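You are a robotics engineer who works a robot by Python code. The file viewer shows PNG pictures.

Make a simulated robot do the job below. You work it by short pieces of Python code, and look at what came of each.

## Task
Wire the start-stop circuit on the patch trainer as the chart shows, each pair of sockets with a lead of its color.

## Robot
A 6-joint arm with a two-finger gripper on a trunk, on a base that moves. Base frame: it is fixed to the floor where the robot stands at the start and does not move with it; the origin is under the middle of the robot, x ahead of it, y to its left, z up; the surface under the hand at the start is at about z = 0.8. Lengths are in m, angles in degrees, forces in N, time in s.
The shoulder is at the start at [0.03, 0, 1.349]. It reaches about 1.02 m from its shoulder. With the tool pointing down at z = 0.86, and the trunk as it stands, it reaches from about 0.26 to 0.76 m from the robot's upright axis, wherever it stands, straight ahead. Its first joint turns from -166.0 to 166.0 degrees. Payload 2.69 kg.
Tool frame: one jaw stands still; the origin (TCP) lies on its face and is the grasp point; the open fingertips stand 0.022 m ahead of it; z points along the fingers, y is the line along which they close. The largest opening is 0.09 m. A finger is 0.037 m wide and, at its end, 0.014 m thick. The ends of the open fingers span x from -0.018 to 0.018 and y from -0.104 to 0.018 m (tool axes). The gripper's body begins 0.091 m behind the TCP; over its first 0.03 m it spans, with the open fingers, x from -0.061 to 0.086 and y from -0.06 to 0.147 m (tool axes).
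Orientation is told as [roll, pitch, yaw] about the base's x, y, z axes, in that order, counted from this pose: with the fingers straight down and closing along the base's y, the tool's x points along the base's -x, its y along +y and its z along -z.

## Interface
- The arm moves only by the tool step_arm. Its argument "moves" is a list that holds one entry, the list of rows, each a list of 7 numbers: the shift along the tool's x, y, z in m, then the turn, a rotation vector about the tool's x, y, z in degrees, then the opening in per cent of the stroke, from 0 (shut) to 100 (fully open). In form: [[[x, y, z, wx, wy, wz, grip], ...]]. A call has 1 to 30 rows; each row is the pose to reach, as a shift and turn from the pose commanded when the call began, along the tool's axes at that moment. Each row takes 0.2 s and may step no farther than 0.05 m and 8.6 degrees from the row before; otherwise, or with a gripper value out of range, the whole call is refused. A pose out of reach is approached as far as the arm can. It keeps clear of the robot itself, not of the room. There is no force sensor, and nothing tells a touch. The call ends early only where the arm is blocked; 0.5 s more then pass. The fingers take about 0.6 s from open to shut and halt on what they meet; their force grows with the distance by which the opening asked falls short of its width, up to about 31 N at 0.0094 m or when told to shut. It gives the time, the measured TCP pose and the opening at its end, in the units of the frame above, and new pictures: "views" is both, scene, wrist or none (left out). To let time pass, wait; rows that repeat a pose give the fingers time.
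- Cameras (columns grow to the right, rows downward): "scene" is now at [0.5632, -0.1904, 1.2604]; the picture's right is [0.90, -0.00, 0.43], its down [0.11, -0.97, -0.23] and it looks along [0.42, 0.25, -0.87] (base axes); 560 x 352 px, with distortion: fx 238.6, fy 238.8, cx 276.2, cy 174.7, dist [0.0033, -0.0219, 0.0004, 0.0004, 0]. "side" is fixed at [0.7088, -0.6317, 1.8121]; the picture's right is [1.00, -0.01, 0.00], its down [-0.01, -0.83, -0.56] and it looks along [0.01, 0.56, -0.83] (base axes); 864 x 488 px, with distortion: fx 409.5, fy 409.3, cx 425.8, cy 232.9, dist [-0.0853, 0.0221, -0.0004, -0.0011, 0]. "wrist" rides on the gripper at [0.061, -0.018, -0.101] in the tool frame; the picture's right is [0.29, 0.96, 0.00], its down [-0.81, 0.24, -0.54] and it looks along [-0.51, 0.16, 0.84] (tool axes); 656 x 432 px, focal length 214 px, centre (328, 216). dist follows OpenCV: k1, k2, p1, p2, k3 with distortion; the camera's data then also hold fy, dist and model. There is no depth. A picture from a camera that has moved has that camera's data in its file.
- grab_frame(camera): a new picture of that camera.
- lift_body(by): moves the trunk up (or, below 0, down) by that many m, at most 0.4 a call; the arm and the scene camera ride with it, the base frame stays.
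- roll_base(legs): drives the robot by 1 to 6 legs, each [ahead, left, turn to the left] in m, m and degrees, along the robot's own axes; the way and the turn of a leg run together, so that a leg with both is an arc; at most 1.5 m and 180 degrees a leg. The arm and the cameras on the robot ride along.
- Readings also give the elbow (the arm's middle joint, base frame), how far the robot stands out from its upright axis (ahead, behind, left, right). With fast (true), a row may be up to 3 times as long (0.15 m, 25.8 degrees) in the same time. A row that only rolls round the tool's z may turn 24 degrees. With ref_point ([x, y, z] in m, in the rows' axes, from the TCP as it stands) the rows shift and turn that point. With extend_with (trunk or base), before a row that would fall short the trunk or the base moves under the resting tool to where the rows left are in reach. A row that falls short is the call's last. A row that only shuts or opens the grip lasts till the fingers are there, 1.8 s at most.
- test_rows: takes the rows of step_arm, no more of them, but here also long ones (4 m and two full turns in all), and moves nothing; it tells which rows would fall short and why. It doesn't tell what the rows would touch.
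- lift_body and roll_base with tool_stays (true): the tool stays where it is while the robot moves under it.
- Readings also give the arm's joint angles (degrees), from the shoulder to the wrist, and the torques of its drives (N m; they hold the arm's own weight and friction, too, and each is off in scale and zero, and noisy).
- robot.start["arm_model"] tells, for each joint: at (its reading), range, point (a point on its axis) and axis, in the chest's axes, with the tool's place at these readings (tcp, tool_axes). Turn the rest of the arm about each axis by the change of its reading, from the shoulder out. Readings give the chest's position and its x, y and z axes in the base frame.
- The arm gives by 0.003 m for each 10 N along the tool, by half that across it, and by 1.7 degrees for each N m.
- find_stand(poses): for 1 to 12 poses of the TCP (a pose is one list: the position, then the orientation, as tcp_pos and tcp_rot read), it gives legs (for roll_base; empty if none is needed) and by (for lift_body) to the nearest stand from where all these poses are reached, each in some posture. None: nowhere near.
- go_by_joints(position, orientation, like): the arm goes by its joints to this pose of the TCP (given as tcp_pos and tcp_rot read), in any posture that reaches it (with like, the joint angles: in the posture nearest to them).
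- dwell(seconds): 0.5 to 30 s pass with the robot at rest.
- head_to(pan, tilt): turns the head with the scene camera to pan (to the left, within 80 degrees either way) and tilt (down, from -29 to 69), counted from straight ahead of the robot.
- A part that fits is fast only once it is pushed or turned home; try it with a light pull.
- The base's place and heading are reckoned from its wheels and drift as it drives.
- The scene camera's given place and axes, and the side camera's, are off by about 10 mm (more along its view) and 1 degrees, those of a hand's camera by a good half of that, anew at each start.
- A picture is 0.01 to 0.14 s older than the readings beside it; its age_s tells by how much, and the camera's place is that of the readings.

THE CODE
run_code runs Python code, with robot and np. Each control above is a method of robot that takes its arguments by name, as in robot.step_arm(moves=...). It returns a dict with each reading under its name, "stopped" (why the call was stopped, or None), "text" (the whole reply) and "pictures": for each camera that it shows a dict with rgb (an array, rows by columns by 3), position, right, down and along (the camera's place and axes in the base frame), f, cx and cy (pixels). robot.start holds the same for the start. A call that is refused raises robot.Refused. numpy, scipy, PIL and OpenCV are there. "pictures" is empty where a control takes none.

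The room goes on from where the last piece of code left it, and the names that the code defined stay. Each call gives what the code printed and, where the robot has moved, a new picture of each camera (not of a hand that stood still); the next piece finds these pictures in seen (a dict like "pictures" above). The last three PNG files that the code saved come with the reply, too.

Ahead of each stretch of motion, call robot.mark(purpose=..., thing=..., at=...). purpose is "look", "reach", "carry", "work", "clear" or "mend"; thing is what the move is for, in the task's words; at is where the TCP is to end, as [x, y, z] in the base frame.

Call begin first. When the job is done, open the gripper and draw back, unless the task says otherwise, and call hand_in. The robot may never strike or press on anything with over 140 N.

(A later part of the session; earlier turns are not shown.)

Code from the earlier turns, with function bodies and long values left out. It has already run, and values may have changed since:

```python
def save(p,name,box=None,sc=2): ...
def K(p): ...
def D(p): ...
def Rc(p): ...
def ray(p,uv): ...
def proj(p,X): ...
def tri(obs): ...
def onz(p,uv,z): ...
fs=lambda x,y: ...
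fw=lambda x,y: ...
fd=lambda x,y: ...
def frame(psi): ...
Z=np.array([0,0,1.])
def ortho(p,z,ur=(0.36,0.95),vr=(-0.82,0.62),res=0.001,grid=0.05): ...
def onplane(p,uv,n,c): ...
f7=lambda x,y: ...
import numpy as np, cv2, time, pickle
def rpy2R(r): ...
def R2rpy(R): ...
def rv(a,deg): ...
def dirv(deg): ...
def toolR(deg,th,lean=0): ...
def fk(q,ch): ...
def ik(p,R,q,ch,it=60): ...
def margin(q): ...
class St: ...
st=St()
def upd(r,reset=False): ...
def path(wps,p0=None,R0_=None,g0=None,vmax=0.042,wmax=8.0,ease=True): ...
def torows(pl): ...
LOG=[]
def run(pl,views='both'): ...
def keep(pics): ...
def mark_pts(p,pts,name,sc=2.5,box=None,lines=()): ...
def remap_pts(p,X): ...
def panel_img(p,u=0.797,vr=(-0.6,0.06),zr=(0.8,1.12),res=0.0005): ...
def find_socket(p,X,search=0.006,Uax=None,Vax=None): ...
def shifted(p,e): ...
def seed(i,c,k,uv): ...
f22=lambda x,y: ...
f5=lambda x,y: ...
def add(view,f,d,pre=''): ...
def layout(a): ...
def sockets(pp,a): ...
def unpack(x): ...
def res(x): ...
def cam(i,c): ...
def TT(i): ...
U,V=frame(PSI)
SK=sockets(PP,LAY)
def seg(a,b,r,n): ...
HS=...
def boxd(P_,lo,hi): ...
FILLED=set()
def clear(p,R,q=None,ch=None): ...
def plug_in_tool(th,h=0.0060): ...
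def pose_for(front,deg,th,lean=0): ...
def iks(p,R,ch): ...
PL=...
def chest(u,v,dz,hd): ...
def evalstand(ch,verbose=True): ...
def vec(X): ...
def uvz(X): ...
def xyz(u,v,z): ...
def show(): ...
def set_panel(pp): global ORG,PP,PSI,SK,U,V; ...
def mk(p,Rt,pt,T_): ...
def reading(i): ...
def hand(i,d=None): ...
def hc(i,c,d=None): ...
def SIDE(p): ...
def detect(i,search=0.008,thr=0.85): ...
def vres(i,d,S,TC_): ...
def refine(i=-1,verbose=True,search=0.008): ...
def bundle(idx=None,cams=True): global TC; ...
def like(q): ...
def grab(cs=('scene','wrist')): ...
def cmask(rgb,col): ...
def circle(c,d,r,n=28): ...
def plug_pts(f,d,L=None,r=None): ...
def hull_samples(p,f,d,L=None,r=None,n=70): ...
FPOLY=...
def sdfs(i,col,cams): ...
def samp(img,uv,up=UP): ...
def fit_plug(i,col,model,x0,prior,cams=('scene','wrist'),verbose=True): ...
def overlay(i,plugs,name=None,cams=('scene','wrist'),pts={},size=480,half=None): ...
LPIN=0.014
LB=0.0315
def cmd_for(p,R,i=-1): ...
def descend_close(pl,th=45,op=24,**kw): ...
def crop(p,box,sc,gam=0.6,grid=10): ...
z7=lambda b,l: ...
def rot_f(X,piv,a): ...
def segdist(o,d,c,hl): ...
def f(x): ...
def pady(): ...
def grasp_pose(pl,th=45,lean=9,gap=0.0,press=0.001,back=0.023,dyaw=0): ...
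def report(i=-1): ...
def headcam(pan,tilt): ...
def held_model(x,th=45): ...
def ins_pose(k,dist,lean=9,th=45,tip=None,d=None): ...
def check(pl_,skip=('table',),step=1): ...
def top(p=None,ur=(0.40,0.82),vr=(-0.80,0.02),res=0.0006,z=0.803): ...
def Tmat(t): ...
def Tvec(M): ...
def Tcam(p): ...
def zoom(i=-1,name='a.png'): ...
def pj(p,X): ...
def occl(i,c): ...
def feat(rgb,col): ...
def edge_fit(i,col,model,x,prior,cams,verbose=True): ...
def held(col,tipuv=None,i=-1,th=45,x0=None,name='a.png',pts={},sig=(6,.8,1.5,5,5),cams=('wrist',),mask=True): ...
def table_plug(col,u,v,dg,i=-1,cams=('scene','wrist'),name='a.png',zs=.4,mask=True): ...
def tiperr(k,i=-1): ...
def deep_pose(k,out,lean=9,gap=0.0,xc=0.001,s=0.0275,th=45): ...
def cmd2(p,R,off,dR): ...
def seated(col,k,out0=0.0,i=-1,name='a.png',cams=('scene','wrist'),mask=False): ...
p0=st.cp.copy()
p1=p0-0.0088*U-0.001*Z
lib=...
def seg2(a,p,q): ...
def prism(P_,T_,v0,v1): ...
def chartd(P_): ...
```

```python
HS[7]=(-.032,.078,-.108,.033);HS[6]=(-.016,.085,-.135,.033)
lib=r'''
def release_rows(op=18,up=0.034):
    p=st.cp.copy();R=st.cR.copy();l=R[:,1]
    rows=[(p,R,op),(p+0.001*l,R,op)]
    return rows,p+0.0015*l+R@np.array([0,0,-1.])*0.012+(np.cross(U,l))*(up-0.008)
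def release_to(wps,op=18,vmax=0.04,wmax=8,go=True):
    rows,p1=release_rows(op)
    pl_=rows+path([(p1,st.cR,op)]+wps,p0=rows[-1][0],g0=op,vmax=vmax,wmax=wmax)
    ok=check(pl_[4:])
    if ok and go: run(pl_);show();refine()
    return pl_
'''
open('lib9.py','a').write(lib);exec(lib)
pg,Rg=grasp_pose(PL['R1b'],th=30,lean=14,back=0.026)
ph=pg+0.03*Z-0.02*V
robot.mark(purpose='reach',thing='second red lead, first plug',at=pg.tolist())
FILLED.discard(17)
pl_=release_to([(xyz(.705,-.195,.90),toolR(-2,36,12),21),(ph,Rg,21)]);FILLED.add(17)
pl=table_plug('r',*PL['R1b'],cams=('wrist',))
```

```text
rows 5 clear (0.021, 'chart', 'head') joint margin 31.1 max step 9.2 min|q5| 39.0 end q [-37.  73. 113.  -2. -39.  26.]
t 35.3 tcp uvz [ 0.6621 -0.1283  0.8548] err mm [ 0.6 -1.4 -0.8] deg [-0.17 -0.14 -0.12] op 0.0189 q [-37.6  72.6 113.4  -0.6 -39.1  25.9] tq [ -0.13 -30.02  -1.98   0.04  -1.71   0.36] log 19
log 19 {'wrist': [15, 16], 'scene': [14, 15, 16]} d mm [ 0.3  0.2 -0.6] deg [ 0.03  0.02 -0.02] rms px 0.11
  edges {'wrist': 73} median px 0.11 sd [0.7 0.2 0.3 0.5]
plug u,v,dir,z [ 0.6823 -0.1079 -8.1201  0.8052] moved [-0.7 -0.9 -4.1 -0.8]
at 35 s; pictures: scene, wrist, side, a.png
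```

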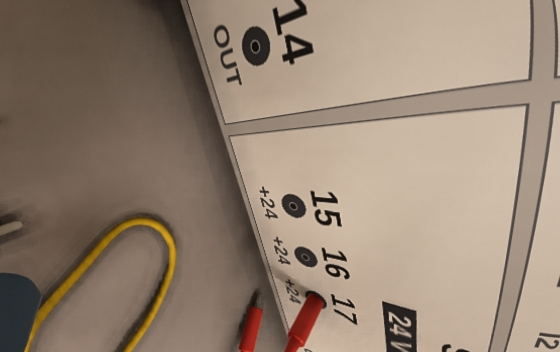

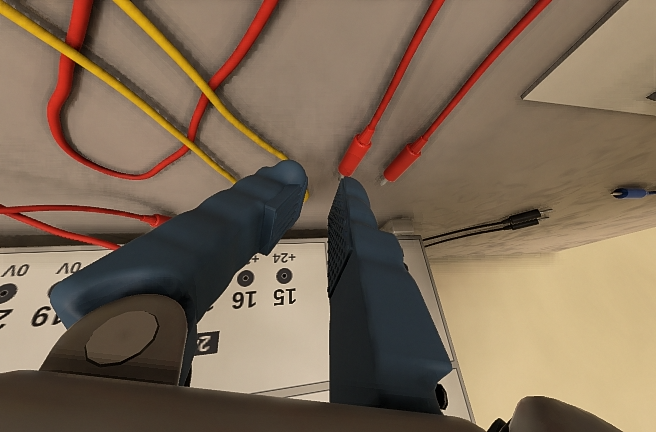

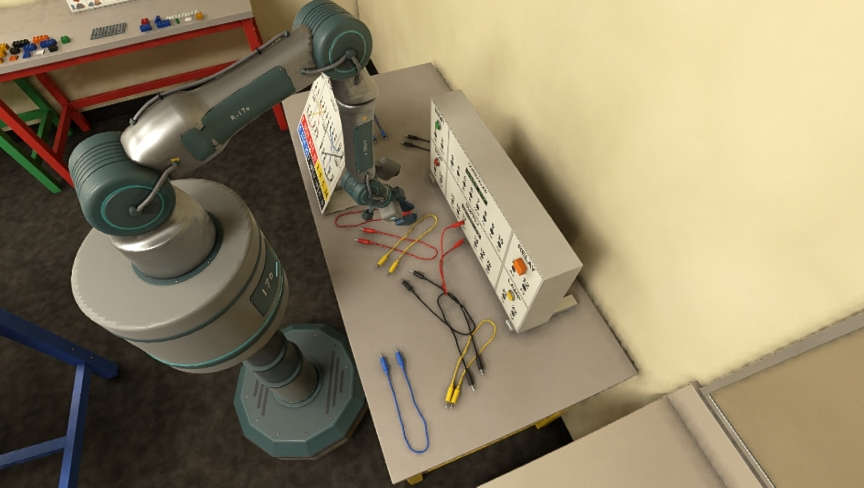

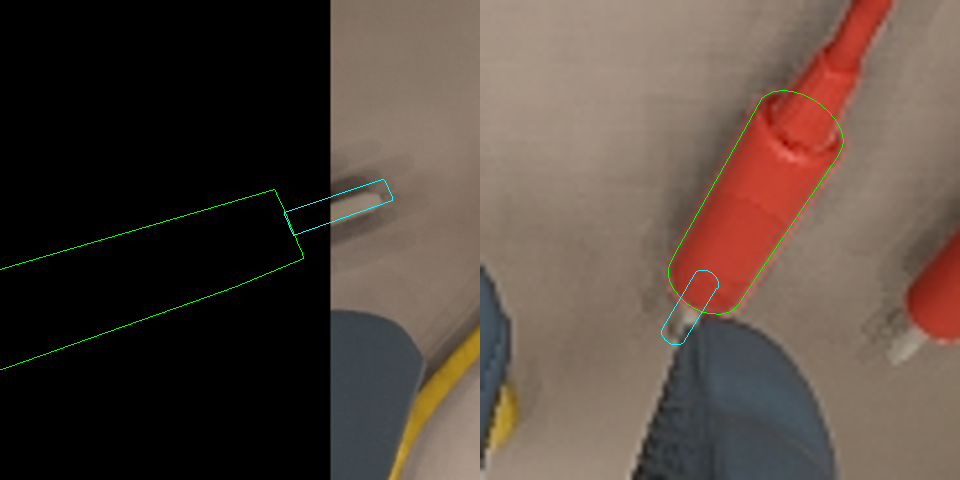

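```python
ZP=0.8057
lib=r'''
def pick(pl,th=45,lean=11,back=0.0245,dyaw=0,op=21,close=3.5,press=0.0008,gap=0.0016,go=True):
    g=lambda gp,pr:cmd_for(*grasp_pose(pl,th=th,lean=lean,gap=gp,press=pr,back=back,dyaw=dyaw))
    p0,R=g(gap+0.002,-0.016);p1,_=g(gap+0.0015,-0.004);p2,_=g(gap,press)
    pl_=path([(p0,R,op),(p1,R,op)],vmax=0.022,wmax=6)+[(p2,R,op),(p2,R,op),(p2,R,close)]
    st.th=th;st.lean=lean
    if check(pl_) and go: run(pl_);show();refine();report()
'''
open('lib9.py','a').write(lib);exec(lib)
pl=table_plug('r',*pl[:3],cams=('wrist',),zs=0.05,name=None)
pick(pl,th=30,lean=14,back=0.0255,dyaw=1.5);zoom()
```

```text
edges {'wrist': 73} median px 0.11 sd [0.2 0.1 0.3 0.1]
plug u,v,dir,z [ 0.6816 -0.1081 -8.0791  0.8057] moved [-0.6 -0.2  0.  -0. ]
rows 6 clear (0.01, 'chart', 'head') joint margin 34.4 max step 2.9 min|q5| 38.0 end q [-41.  77. 109.   3. -38.  28.]
t 37.2 tcp uvz [ 0.6604 -0.1035  0.8259] err mm [-0.2  0.7 -1.1] deg [0.21 0.2  0.23] op 0.0039 q [-41.2  76.4 109.2   3.7 -38.4  27.9] tq [ -1.21 -28.33  -2.26   0.03  -1.67   0.27] log 20
log 20 {'wrist': [15, 19], 'scene': [14, 15, 16]} d mm [ 0.2 -1.4 -0. ] deg [-0.04  0.   -0.17] rms px 0.2
hand-cmd mm [ 0.1 -0.7 -0.4] deg [ 0.08  0.19 -0.  ] corner z 0.8001
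at 37 s; pictures: scene, wrist, side, a.png
```

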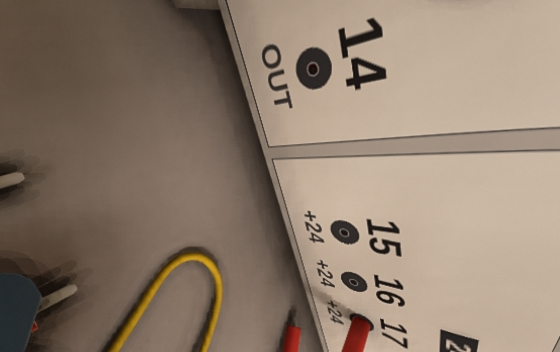

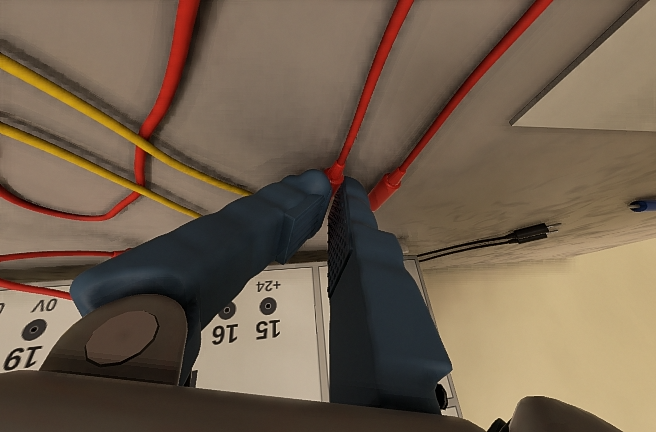

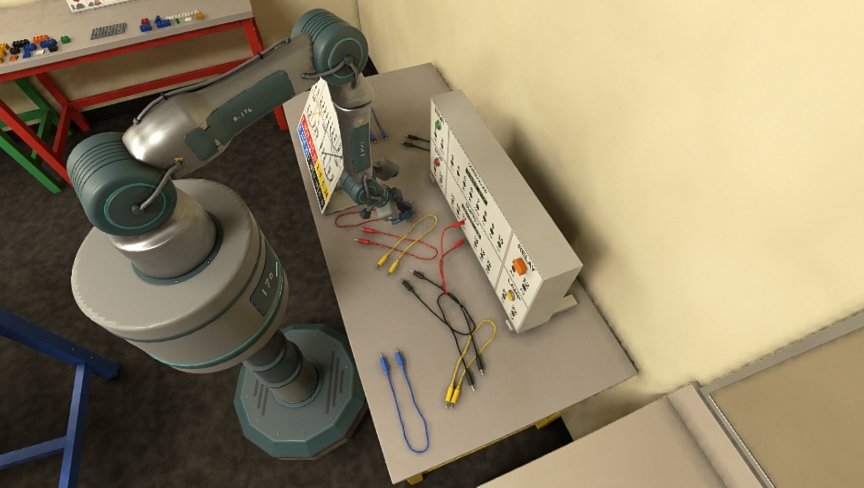

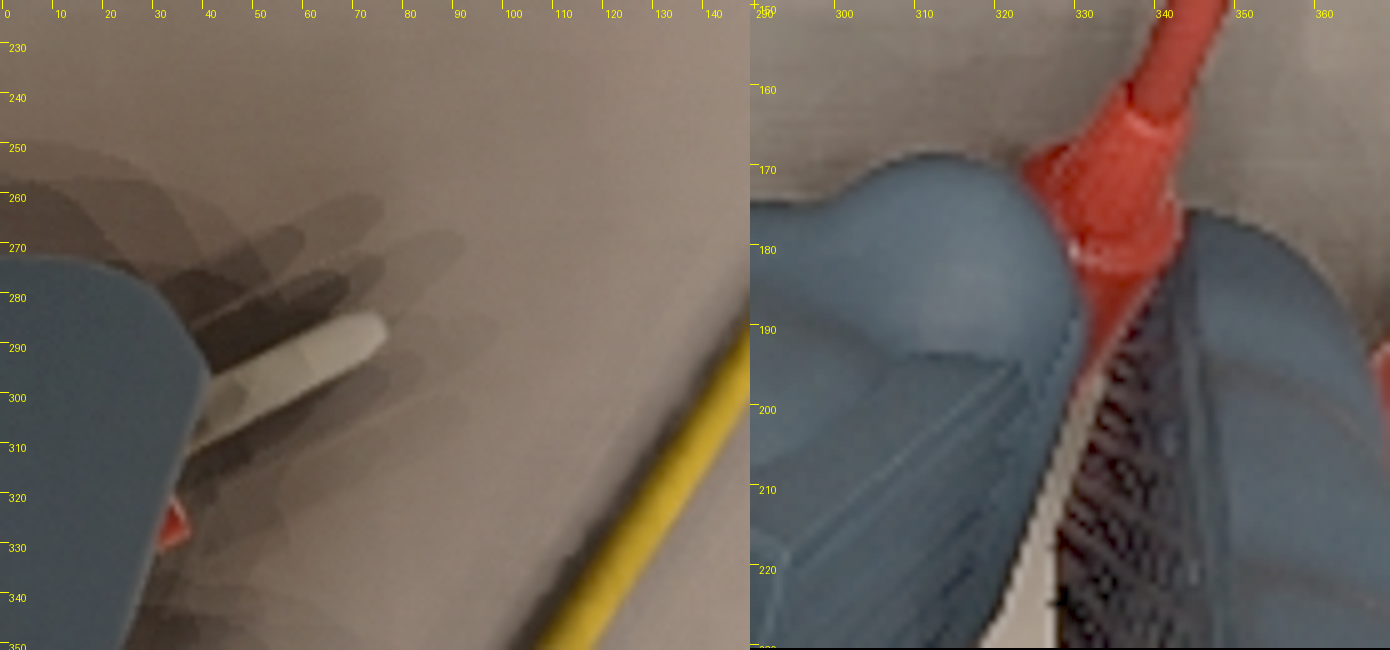

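```python
robot.mark(purpose='mend',thing='second red lead, first plug',at=st.cp.tolist())
pg,Rg=grasp_pose(pl,th=38,lean=22,back=0.024,gap=0.0025,press=-0.008)
pc,Rc_=cmd_for(pg,Rg)
pl_=[(st.cp+0.003*Z,st.cR,19)]+path([(pc,Rc_,19)],p0=st.cp+0.003*Z,g0=19,wmax=5)
if check(pl_): run(pl_);show();refine();report()
pl=table_plug('r',*pl[:3],cams=('wrist',),zs=0.05)
```

```text
rows 5 clear (0.011, 'chart', 'head') joint margin 34.9 max step 6.3 min|q5| 38.0 end q [-40.  80. 112.   2. -55.  34.]
t 38.7 tcp uvz [ 0.6572 -0.109   0.833 ] err mm [-0.5 -0.3 -0.4] deg [-0.06  0.15 -0.18] op 0.0167 q [-40.7  79.6 112.3   2.8 -55.1  34. ] tq [ -1.13 -28.32  -1.73   0.13  -2.02   0.12] log 21
log 21 {'wrist': [15, 16, 20], 'scene': [14, 15, 18, 16]} d mm [ 0.2 -1.2  0.3] deg [ 0.01 -0.01 -0.02] rms px 0.21
hand-cmd mm [-0.4 -1.7 -1. ] deg [-0.02  0.21 -0.19] corner z 0.807
  edges {'wrist': 73} median px 0.2 sd [0.3 0.1 0.3 0.1]
plug u,v,dir,z [ 0.6816 -0.1091 -9.6473  0.8057] moved [-0.  -1.  -1.6 -0. ]
at 39 s; pictures: scene, wrist, side, a.png
```

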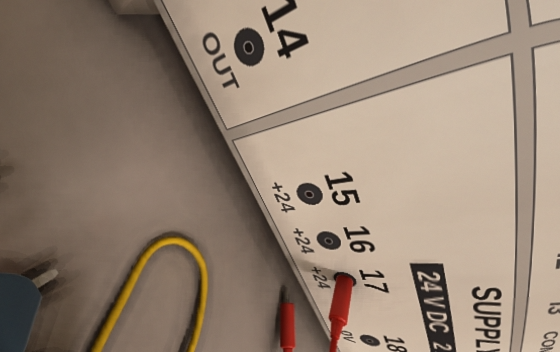

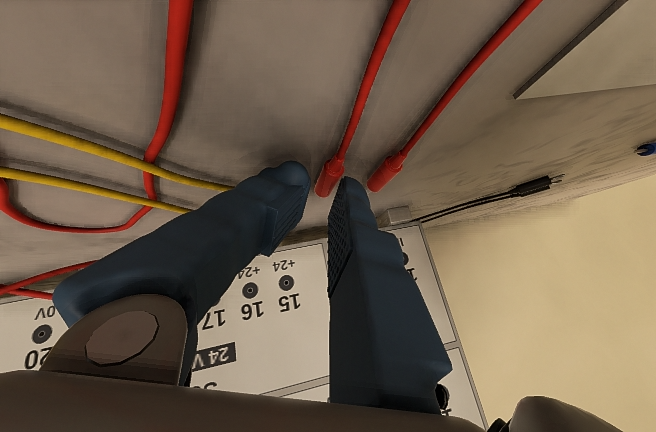

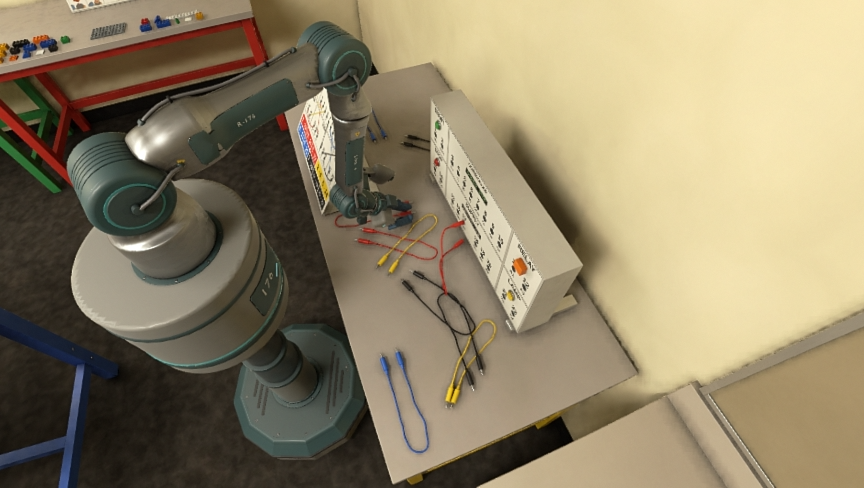

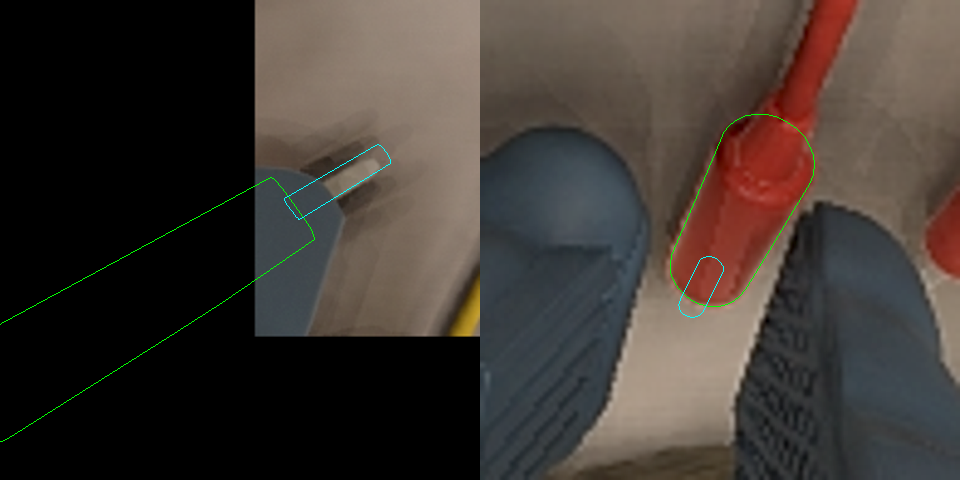

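```python
pl=(pl[0]-0.001,pl[1],pl[2])
g=lambda gp,pr:cmd_for(*grasp_pose(pl,th=38,lean=22,gap=gp,press=pr,back=0.024,dyaw=1))
p1,R=g(0.0025,-0.003);p2,_=g(0.0016,0.0015)
run([(p1,R,19),(p2,R,19)]);show();refine();report();zoom(name='b.png')
run([(p2,R,4.5)]);show();refine();report();zoom()
```

```text
t 39.3 tcp uvz [ 0.6578 -0.107   0.8301] err mm [ 0.1 -1.8  5.5] deg [-0.4   0.06  0.28] op 0.0167 q [-41.3  80.2 111.4   3.7 -54.8  33.7] tq [ -2.4  -21.74  -1.4   -0.91  -0.17   0.49] log 22
log 22 {'wrist': [15, 16, 20], 'scene': [14, 15, 18, 16]} d mm [-0.2 -0.6 -1.3] deg [ 0.04  0.02 -0.07] rms px 0.23
hand-cmd mm [-0.2 -2.6  4.7] deg [-0.39  0.13  0.18] corner z 0.8038
t 39.9 tcp uvz [ 0.656  -0.1062  0.8265] err mm [-1.8 -0.9  1.9] deg [-0.28  0.12  0.24] op 0.0067 q [-41.4  80.6 111.2   3.4 -54.9  34.1] tq [ -1.88 -25.45  -1.41  -0.23  -1.3    0.32] log 23
log 23 {'wrist': [15, 16, 20], 'scene': [14, 15, 18, 16]} d mm [ 0.1  0.1 -0.8] deg [ 0.02  0.02 -0.03] rms px 0.19
hand-cmd mm [-0.8 -1.   1.2] deg [-0.25  0.16  0.26] corner z 0.8004
at 40 s; pictures: scene, wrist, side, b.png, a.png
```

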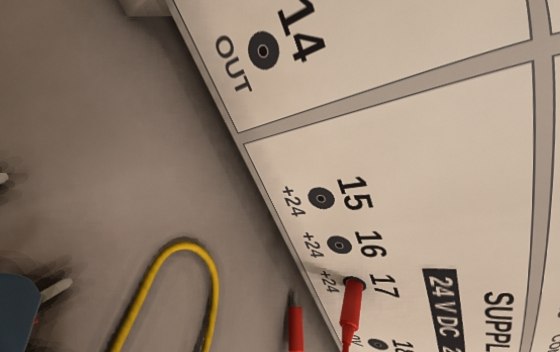

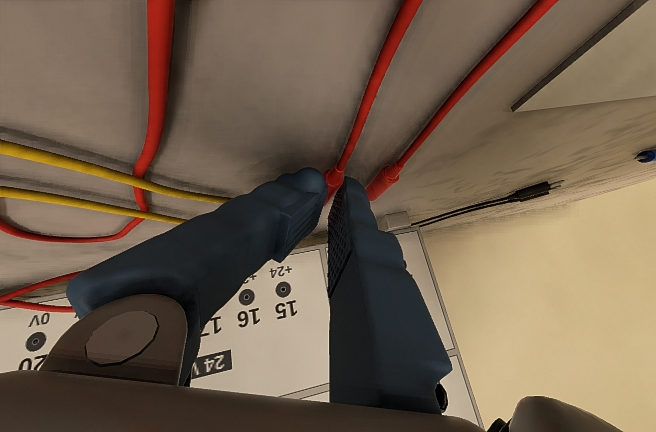

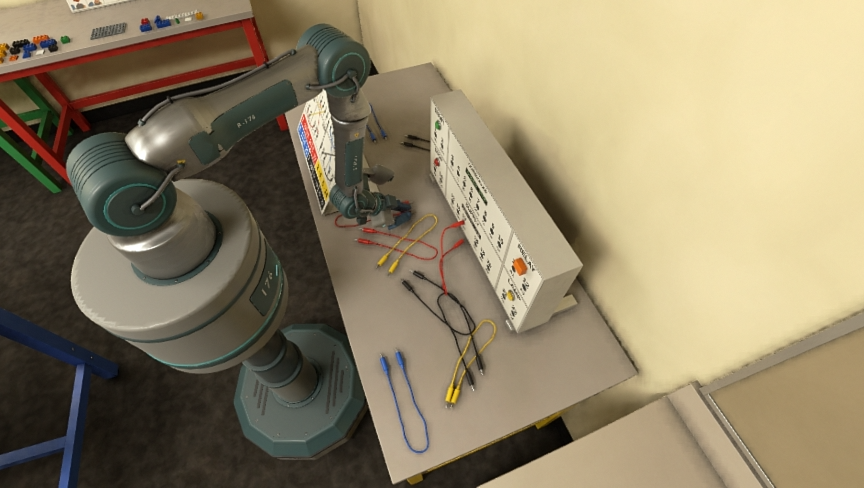

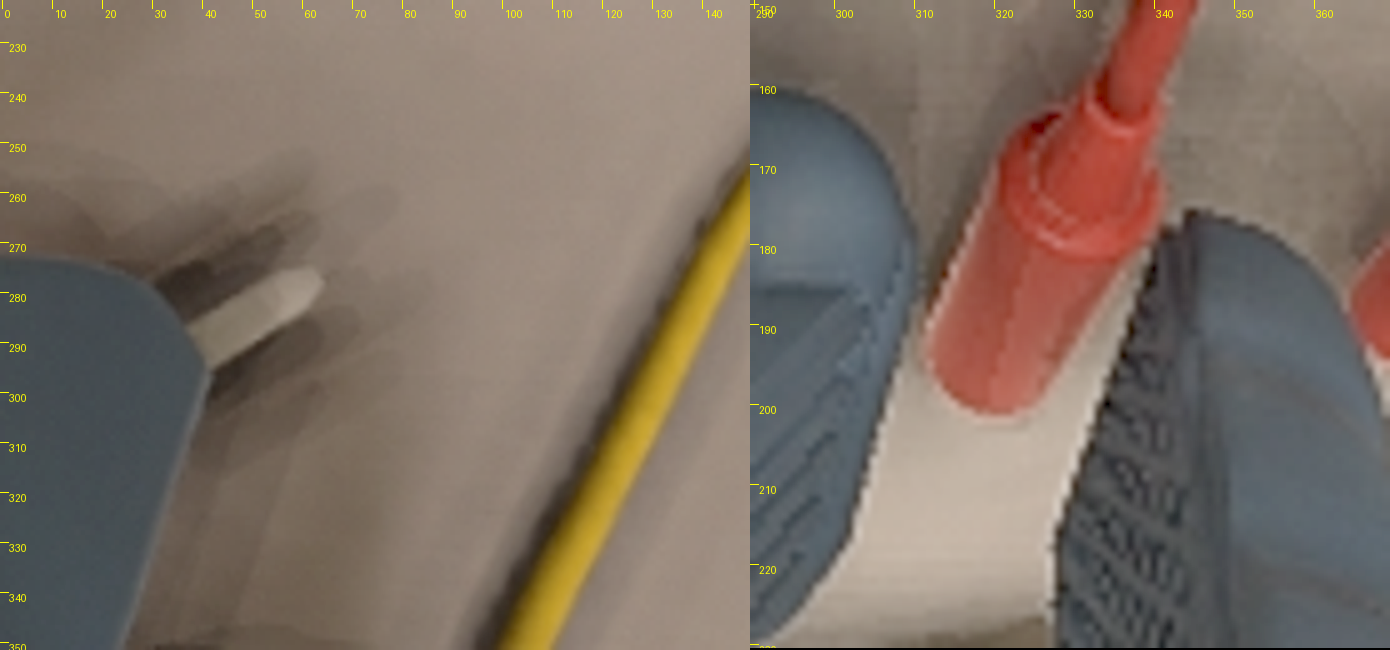

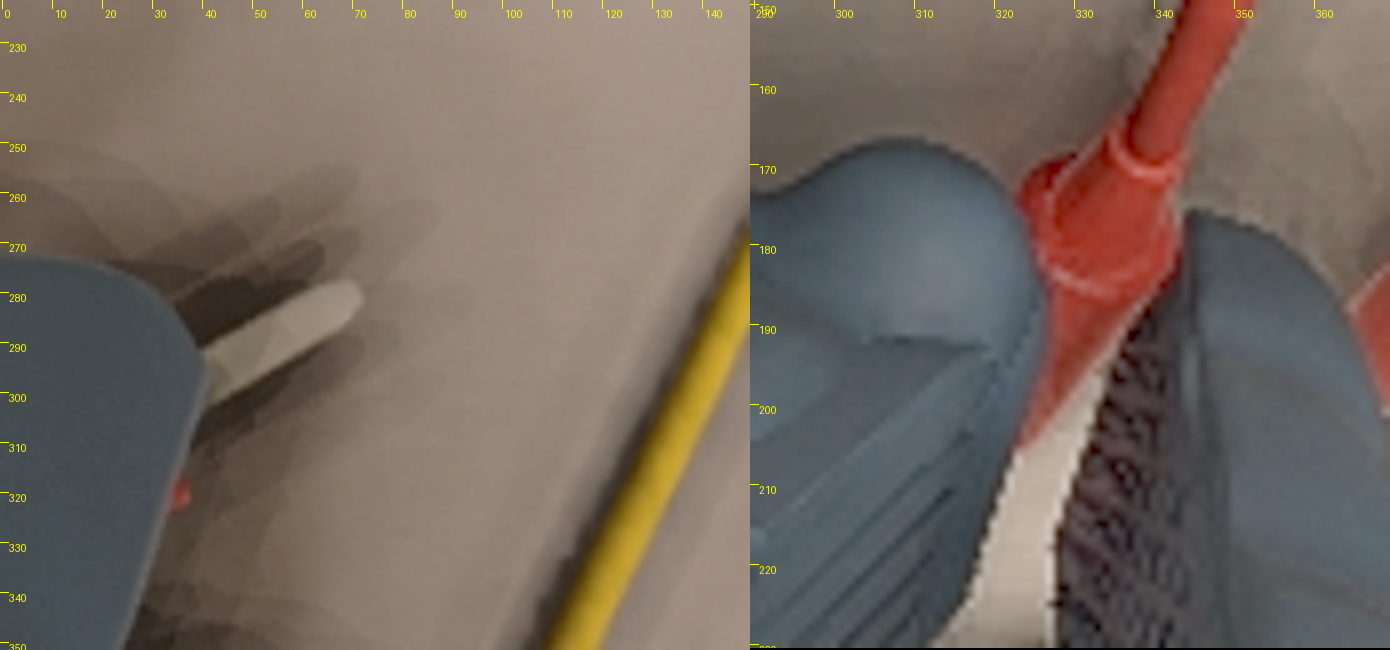

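```python
FPOLY['wrist']=[[(346,177),(358,182),(368,196),(378,228),(398,236),(404,268),(452,368),(440,432),(329,432),(329,214),(336,194),(345,186)]]
def mpoly(op):
    dx=(0.008-op)*1900
    return [[(x+dx,y+dx*.45) for x,y in [(290,172),(298,167),(306,166),(316,169),(321,177),(323,188),(319,205),(312,224),(280,255),(240,255),(240,190)]]]
def occl(i,c):
    m=np.zeros(LOG[i]['pics'][c]['rgb'].shape[:2],np.uint8)
    for poly in FPOLY[c]+(mpoly(LOG[i]['op']) if (LOG[i]['op']<0.0125 and c=='wrist') else []): cv2.fillPoly(m,[np.round(poly).astype(np.int32)],1)
    return cv2.dilate(m,np.ones((3,3),np.uint8))
st.th=38
x=held('r',(71.3,279.5),th=38)
print('rear centre',st.tip-st.d*(LPIN+LB),'axis at 37mm',st.tip-st.d*.037,'tip ahead of corner',(st.tip-[-.018,0,.022])@st.d)
```

```text
edges {'wrist': 36} median px 0.17 sd [0.1 0.1 0.3 0.5 0.3]
held x [ 0.9  0.2  2.5  1.2 -4. ] tip [-0.018  -0.0076  0.0373] world tip [ 0.6937 -0.1118  0.8061] dir [ 0.9769 -0.2135 -0.0042]
rear centre [ 0.0183 -0.0045  0.0101] axis at 37mm [ 0.0116 -0.005   0.0152] tip ahead of corner 0.009655690674511582
at 40 s; pictures: a.png
```

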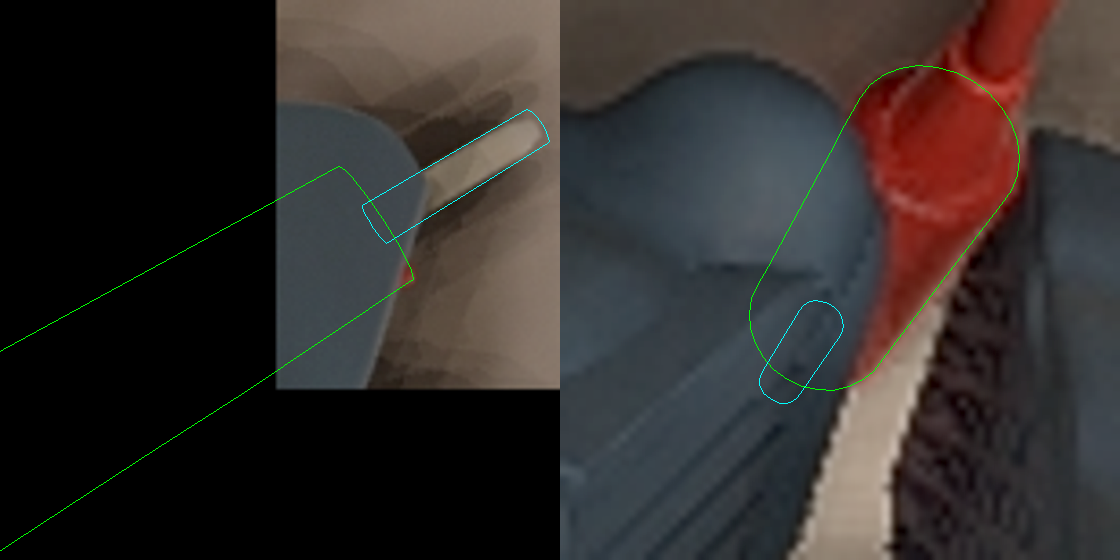

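```python
lib=r'''
def carry(k,via,dist=0.010,lean=9,vmax=0.032,wmax=7,go=True,lift=0.022):
    "lift, pass the via points (tip u,v,z, dir, lean) and stop with the tip `dist` before socket k"
    pi_,Ri=ins_pose(k,dist,lean,st.th);st.ilean=lean
    wp=[(st.cp+lift*Z,st.cR,st.g)]
    for u,v,z,dg,ln in via:
        R=toolR(dg,st.th,ln);wp.append((xyz(u,v,z)-R@st.tip,R,st.g))
    wp+=[(pi_-0.014*U+0.003*Z,Ri,st.g),(pi_,Ri,st.g)]
    pl_=path(wp,vmax=vmax,wmax=wmax)
    if check(pl_) and go: run(pl_);show();refine();report();zoom()
    return pl_
'''
open('lib9.py','a').write(lib);exec(lib)
robot.mark(purpose='carry',thing='second red lead to socket 15',at=ins_pose(15,0.01,9,38)[0].tolist())
_=carry(15,[(.735,-.14,.858,-2,14)])
```

```text
rows 6 clear (0.007, 'chart', 'head') joint margin 32.7 max step 5.4 min|q5| 35.0 end q [-32.  71. 105.  -5. -35.  15.]
t 41.6 tcp uvz [ 0.7492 -0.1539  0.8836] err mm [1.4 0.1 1.1] deg [-0.16  0.06 -0.08] op 0.0067 q [-32.1  71.  105.7  -3.6 -35.2  14.8] tq [ -0.98 -30.7   -4.21   0.41  -2.13   0.34] log 24
log 24 {'wrist': [1, 13, 14, 18], 'scene': [15]} d mm [-0.1 -0.5 -0.9] deg [-0.07  0.02 -0.01] rms px 0.07
hand-cmd mm [ 0.4 -0.4  0.3] deg [-0.16  0.03 -0.06] corner z 0.8551
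at 42 s; pictures: scene, wrist, side, a.png
```

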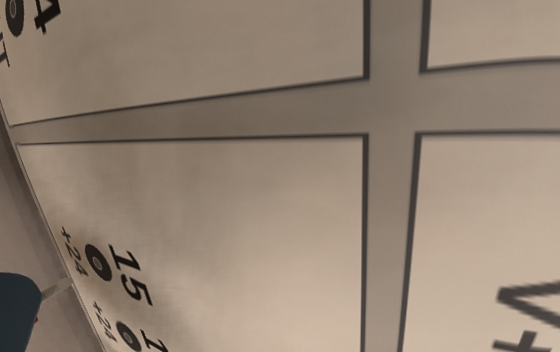

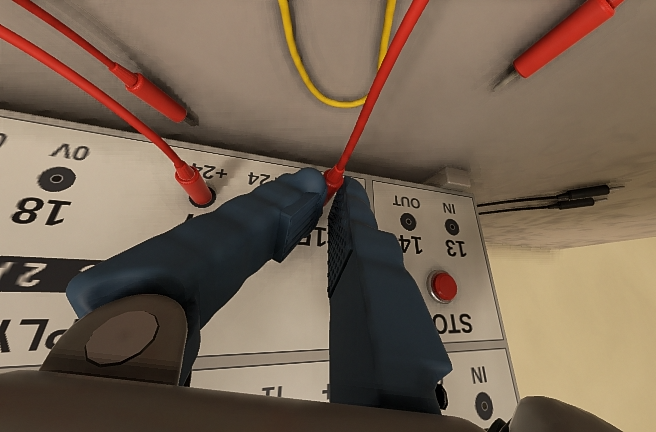

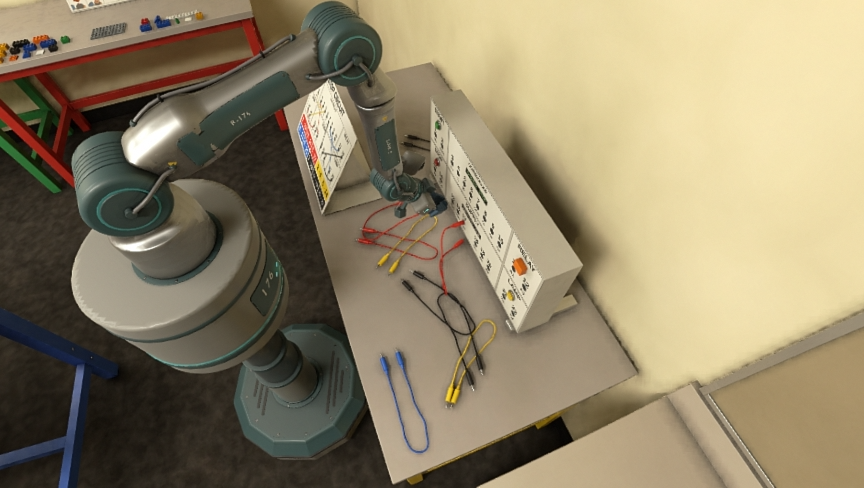

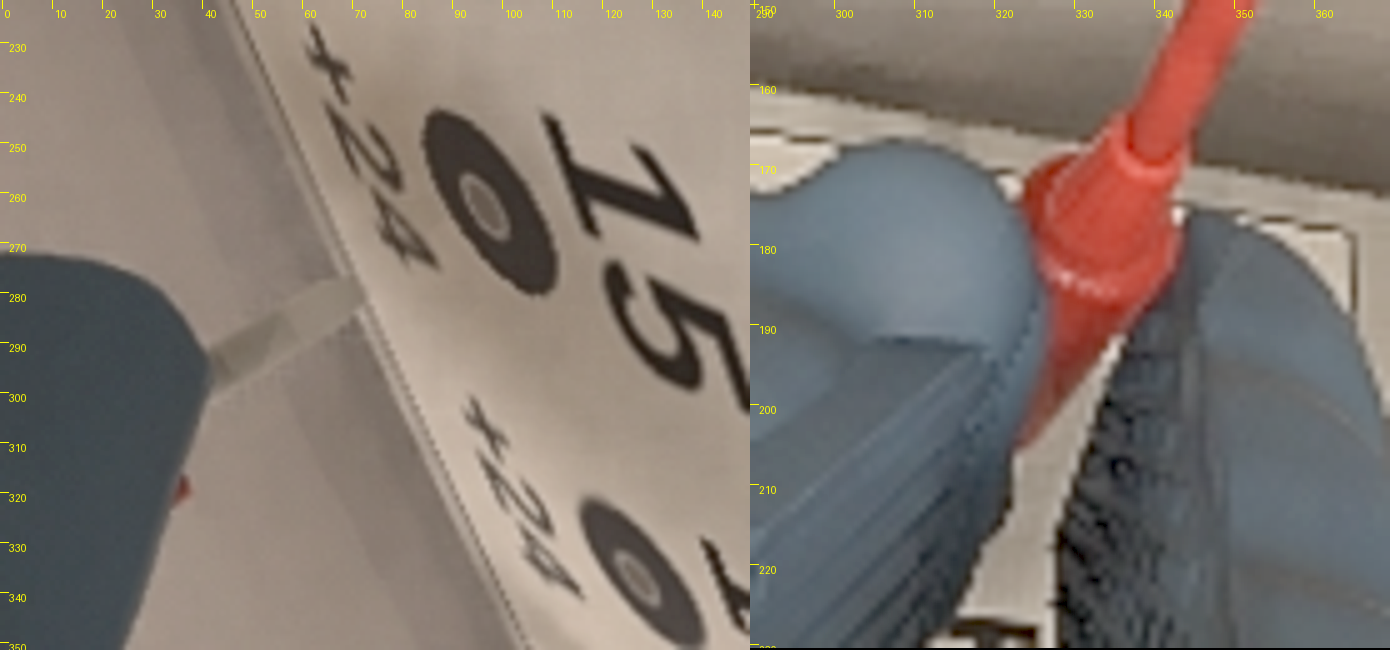

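```python
lib=r'''
def push_in(k,depth=None):
    i=len(LOG)-1;hp,hR=hand(i);st.off=hp-LOG[i]['cp'];st.dR=LOG[i]['cR']@hR.T
    e=tiperr(k);room=(st.tip-[-.018,0,.022])@st.d
    depth=min(0.0088,room-0.0008) if depth is None else depth
    f=lambda dist:cmd_for(*ins_pose(k,dist,st.ilean,st.th))
    d0=-e[0];ds=[(d0+0.002)/2,0.002,-0.001,-depth/2-0.001,-depth-0.0015]
    rows=[(*f(d),st.g) for d in ds];run(rows);show();refine();report();tiperr(k);zoom();print('room mm',round(room*1e3,1))
def seat(k,col,lean=None,th=45,over=0.009,gap=-0.0008,xc=0.001,s=0.0275,out=None,op=18):
    lean=st.ilean if lean is None else lean
    if out is None: out=LPIN-tiperr(k)[0]
    f=lambda o,g:(deep_pose(k,o,lean,g,xc,s,th)[0]-st.off,st.dR@deep_pose(k,o,lean,g,xc,s,th)[1])
    p0=st.cp-0.0016*U;pa,Ra=f(out,gap+0.0016);pb,Rb=f(out,gap)
    rows=[(p0,st.cR,st.g),(p0,st.cR,op)]+path([(pa,Ra,op)],p0=p0,g0=op,vmax=0.01,wmax=5,ease=False)+[(pb,Rb,op),(pb,Rb,0)]
    rows+=[(pb+U*t+Z*0.0008*t/(out+over),Rb,0) for t in np.linspace(0,out+over,5)[1:]];rows+=[rows[-1]]
    home=pb+U*out
    rows+=[(home+0.003*U,Rb,0),(home-0.0015*U,Rb,0)]
    if check(rows):
        FILLED.add(k);run(rows);show();refine();report();zoom();seated(col,k,0.0,name=None)
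'''
open('lib9.py','a').write(lib);exec(lib)
x=held('r',(71.0,278.8),th=38,x0=st.hx,name=None,pts={15:SK[15]},mask=False)
robot.mark(purpose='work',thing='red plug into socket 15',at=ins_pose(15,-0.014,9,38)[0].tolist())
push_in(15)
```

```text
edges {'wrist': 37} median px 0.14 sd [0.1 0.1 0.2 0.4 0.2]
held x [ 0.9  0.3  2.4  1.3 -3.7] tip [-0.018  -0.0073  0.0373] world tip [ 0.7854 -0.1562  0.8631] dir [1.     0.0034 0.0018]
tip - 15 [-9.6 -0.2  0.3]
tip - socket mm [-9.6 -0.2  0.3] dir [1.    0.003 0.002]
t 43.2 tcp uvz [ 0.764  -0.1529  0.8815] err mm [-3.7  0.9 -0.8] deg [-0.3   0.26  0.21] op 0.0067 q [-31.7  71.6 102.5  -4.3 -32.3  15.2] tq [ -0.65 -34.76  -8.86   0.44  -3.23   0.44] log 25
log 25 {'wrist': [13, 14], 'scene': []} d mm [ 0.3 -0.3 -0.5] deg [-0.02  0.   -0.01] rms px 0.04
hand-cmd mm [-2.9 -0.  -0.7] deg [-0.32  0.21  0.16] corner z 0.8539
tip - socket mm [ 6.9  0.5 -1.1] dir [ 1.     0.004 -0.003]
room mm 9.6
at 43 s; pictures: scene, wrist, side, a.png
```

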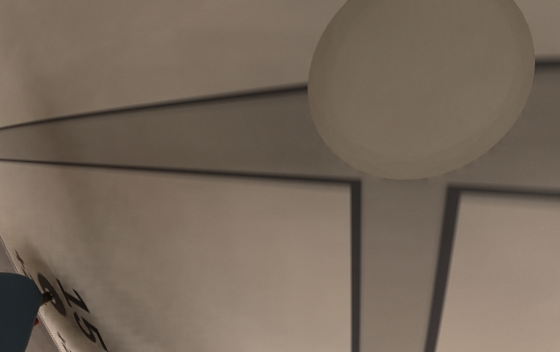

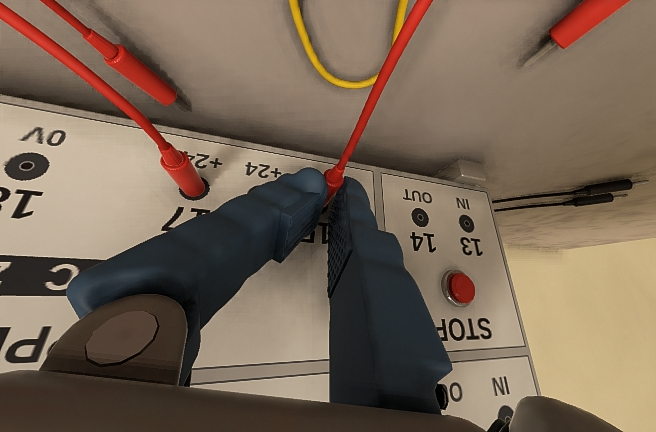

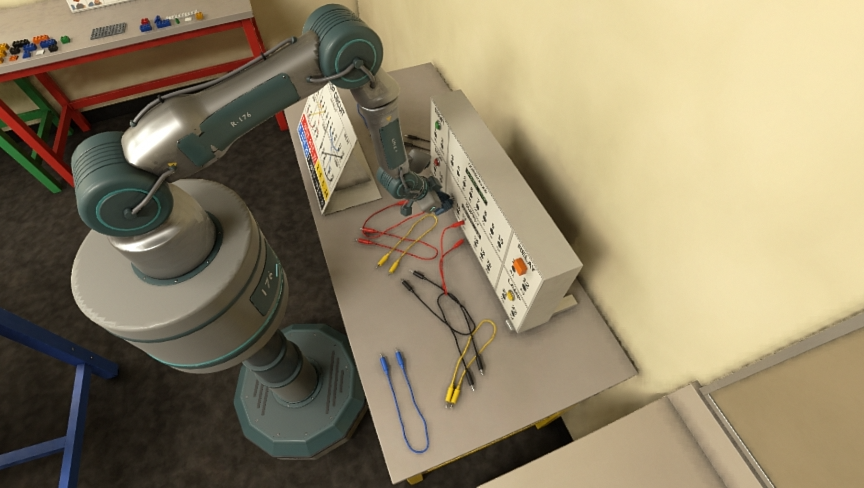

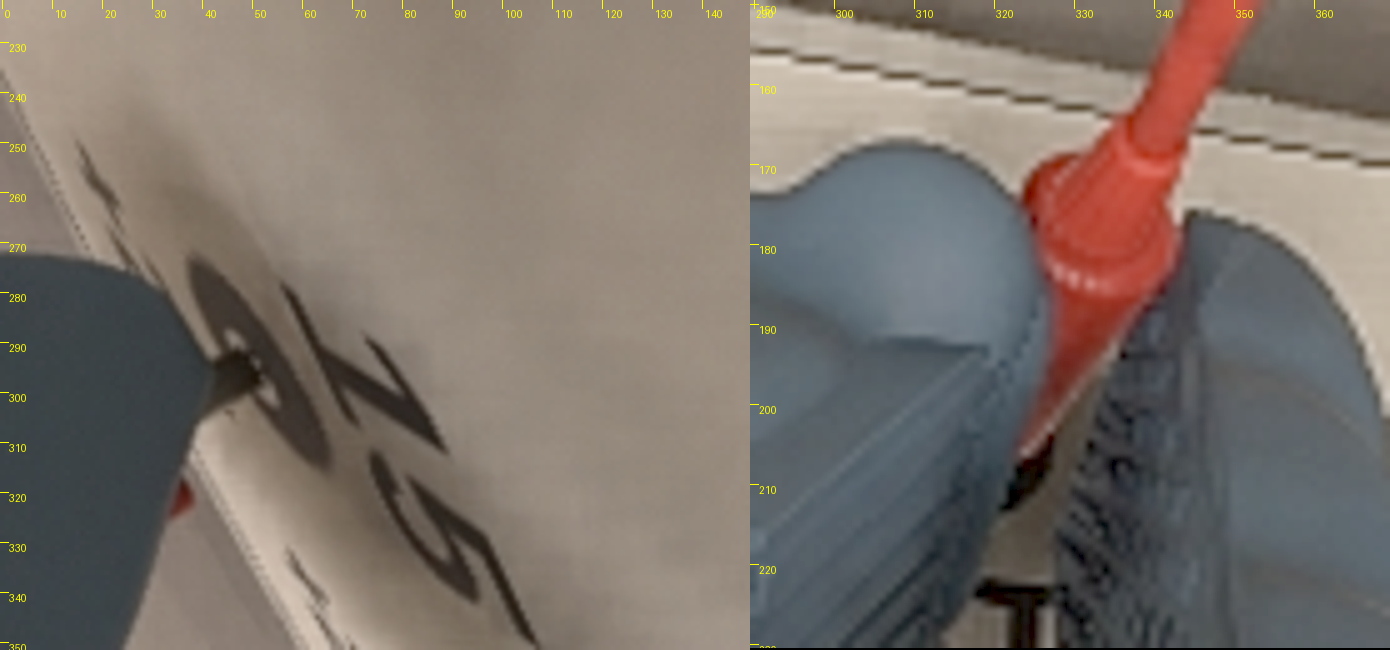

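```python
seat(15,'r');top().save('b.png')
```

```text
tip - socket mm [ 6.9  0.5 -1.1] dir [ 1.     0.004 -0.003]
rows 13 clear (0.021, 'plug17', 'mfin') joint margin 42.0 max step 6.8 min|q5| 32.0 end q [-34.  76. 103.   5. -45.  13.]
t 46.8 tcp uvz [ 0.7619 -0.1521  0.8697] err mm [ 1.2 -0.   0.1] deg [-0.02  0.11  0.16] op 0.011 q [-34.1  75.5 103.7   4.9 -45.   12.8] tq [  0.05 -28.98  -3.69   0.81  -2.13   0.19] log 26
log 26 {'wrist': [13, 14, 18], 'scene': []} d mm [-0.5  0.2  0. ] deg [-0.04  0.    0.  ] rms px 0.03
hand-cmd mm [ 0.  -0.2  0.2] deg [-0.03  0.12  0.15] corner z 0.8423
  edges {'scene': 30, 'wrist': 30} median px 0.16 sd [0.1 0.3 0.3 0.1 0.1]
socket 15 gap mm 0.2 pitch,yaw [ 0.3 -2.1] off [-0.3 -0.5]
at 47 s; pictures: scene, wrist, side, a.png, b.png
```

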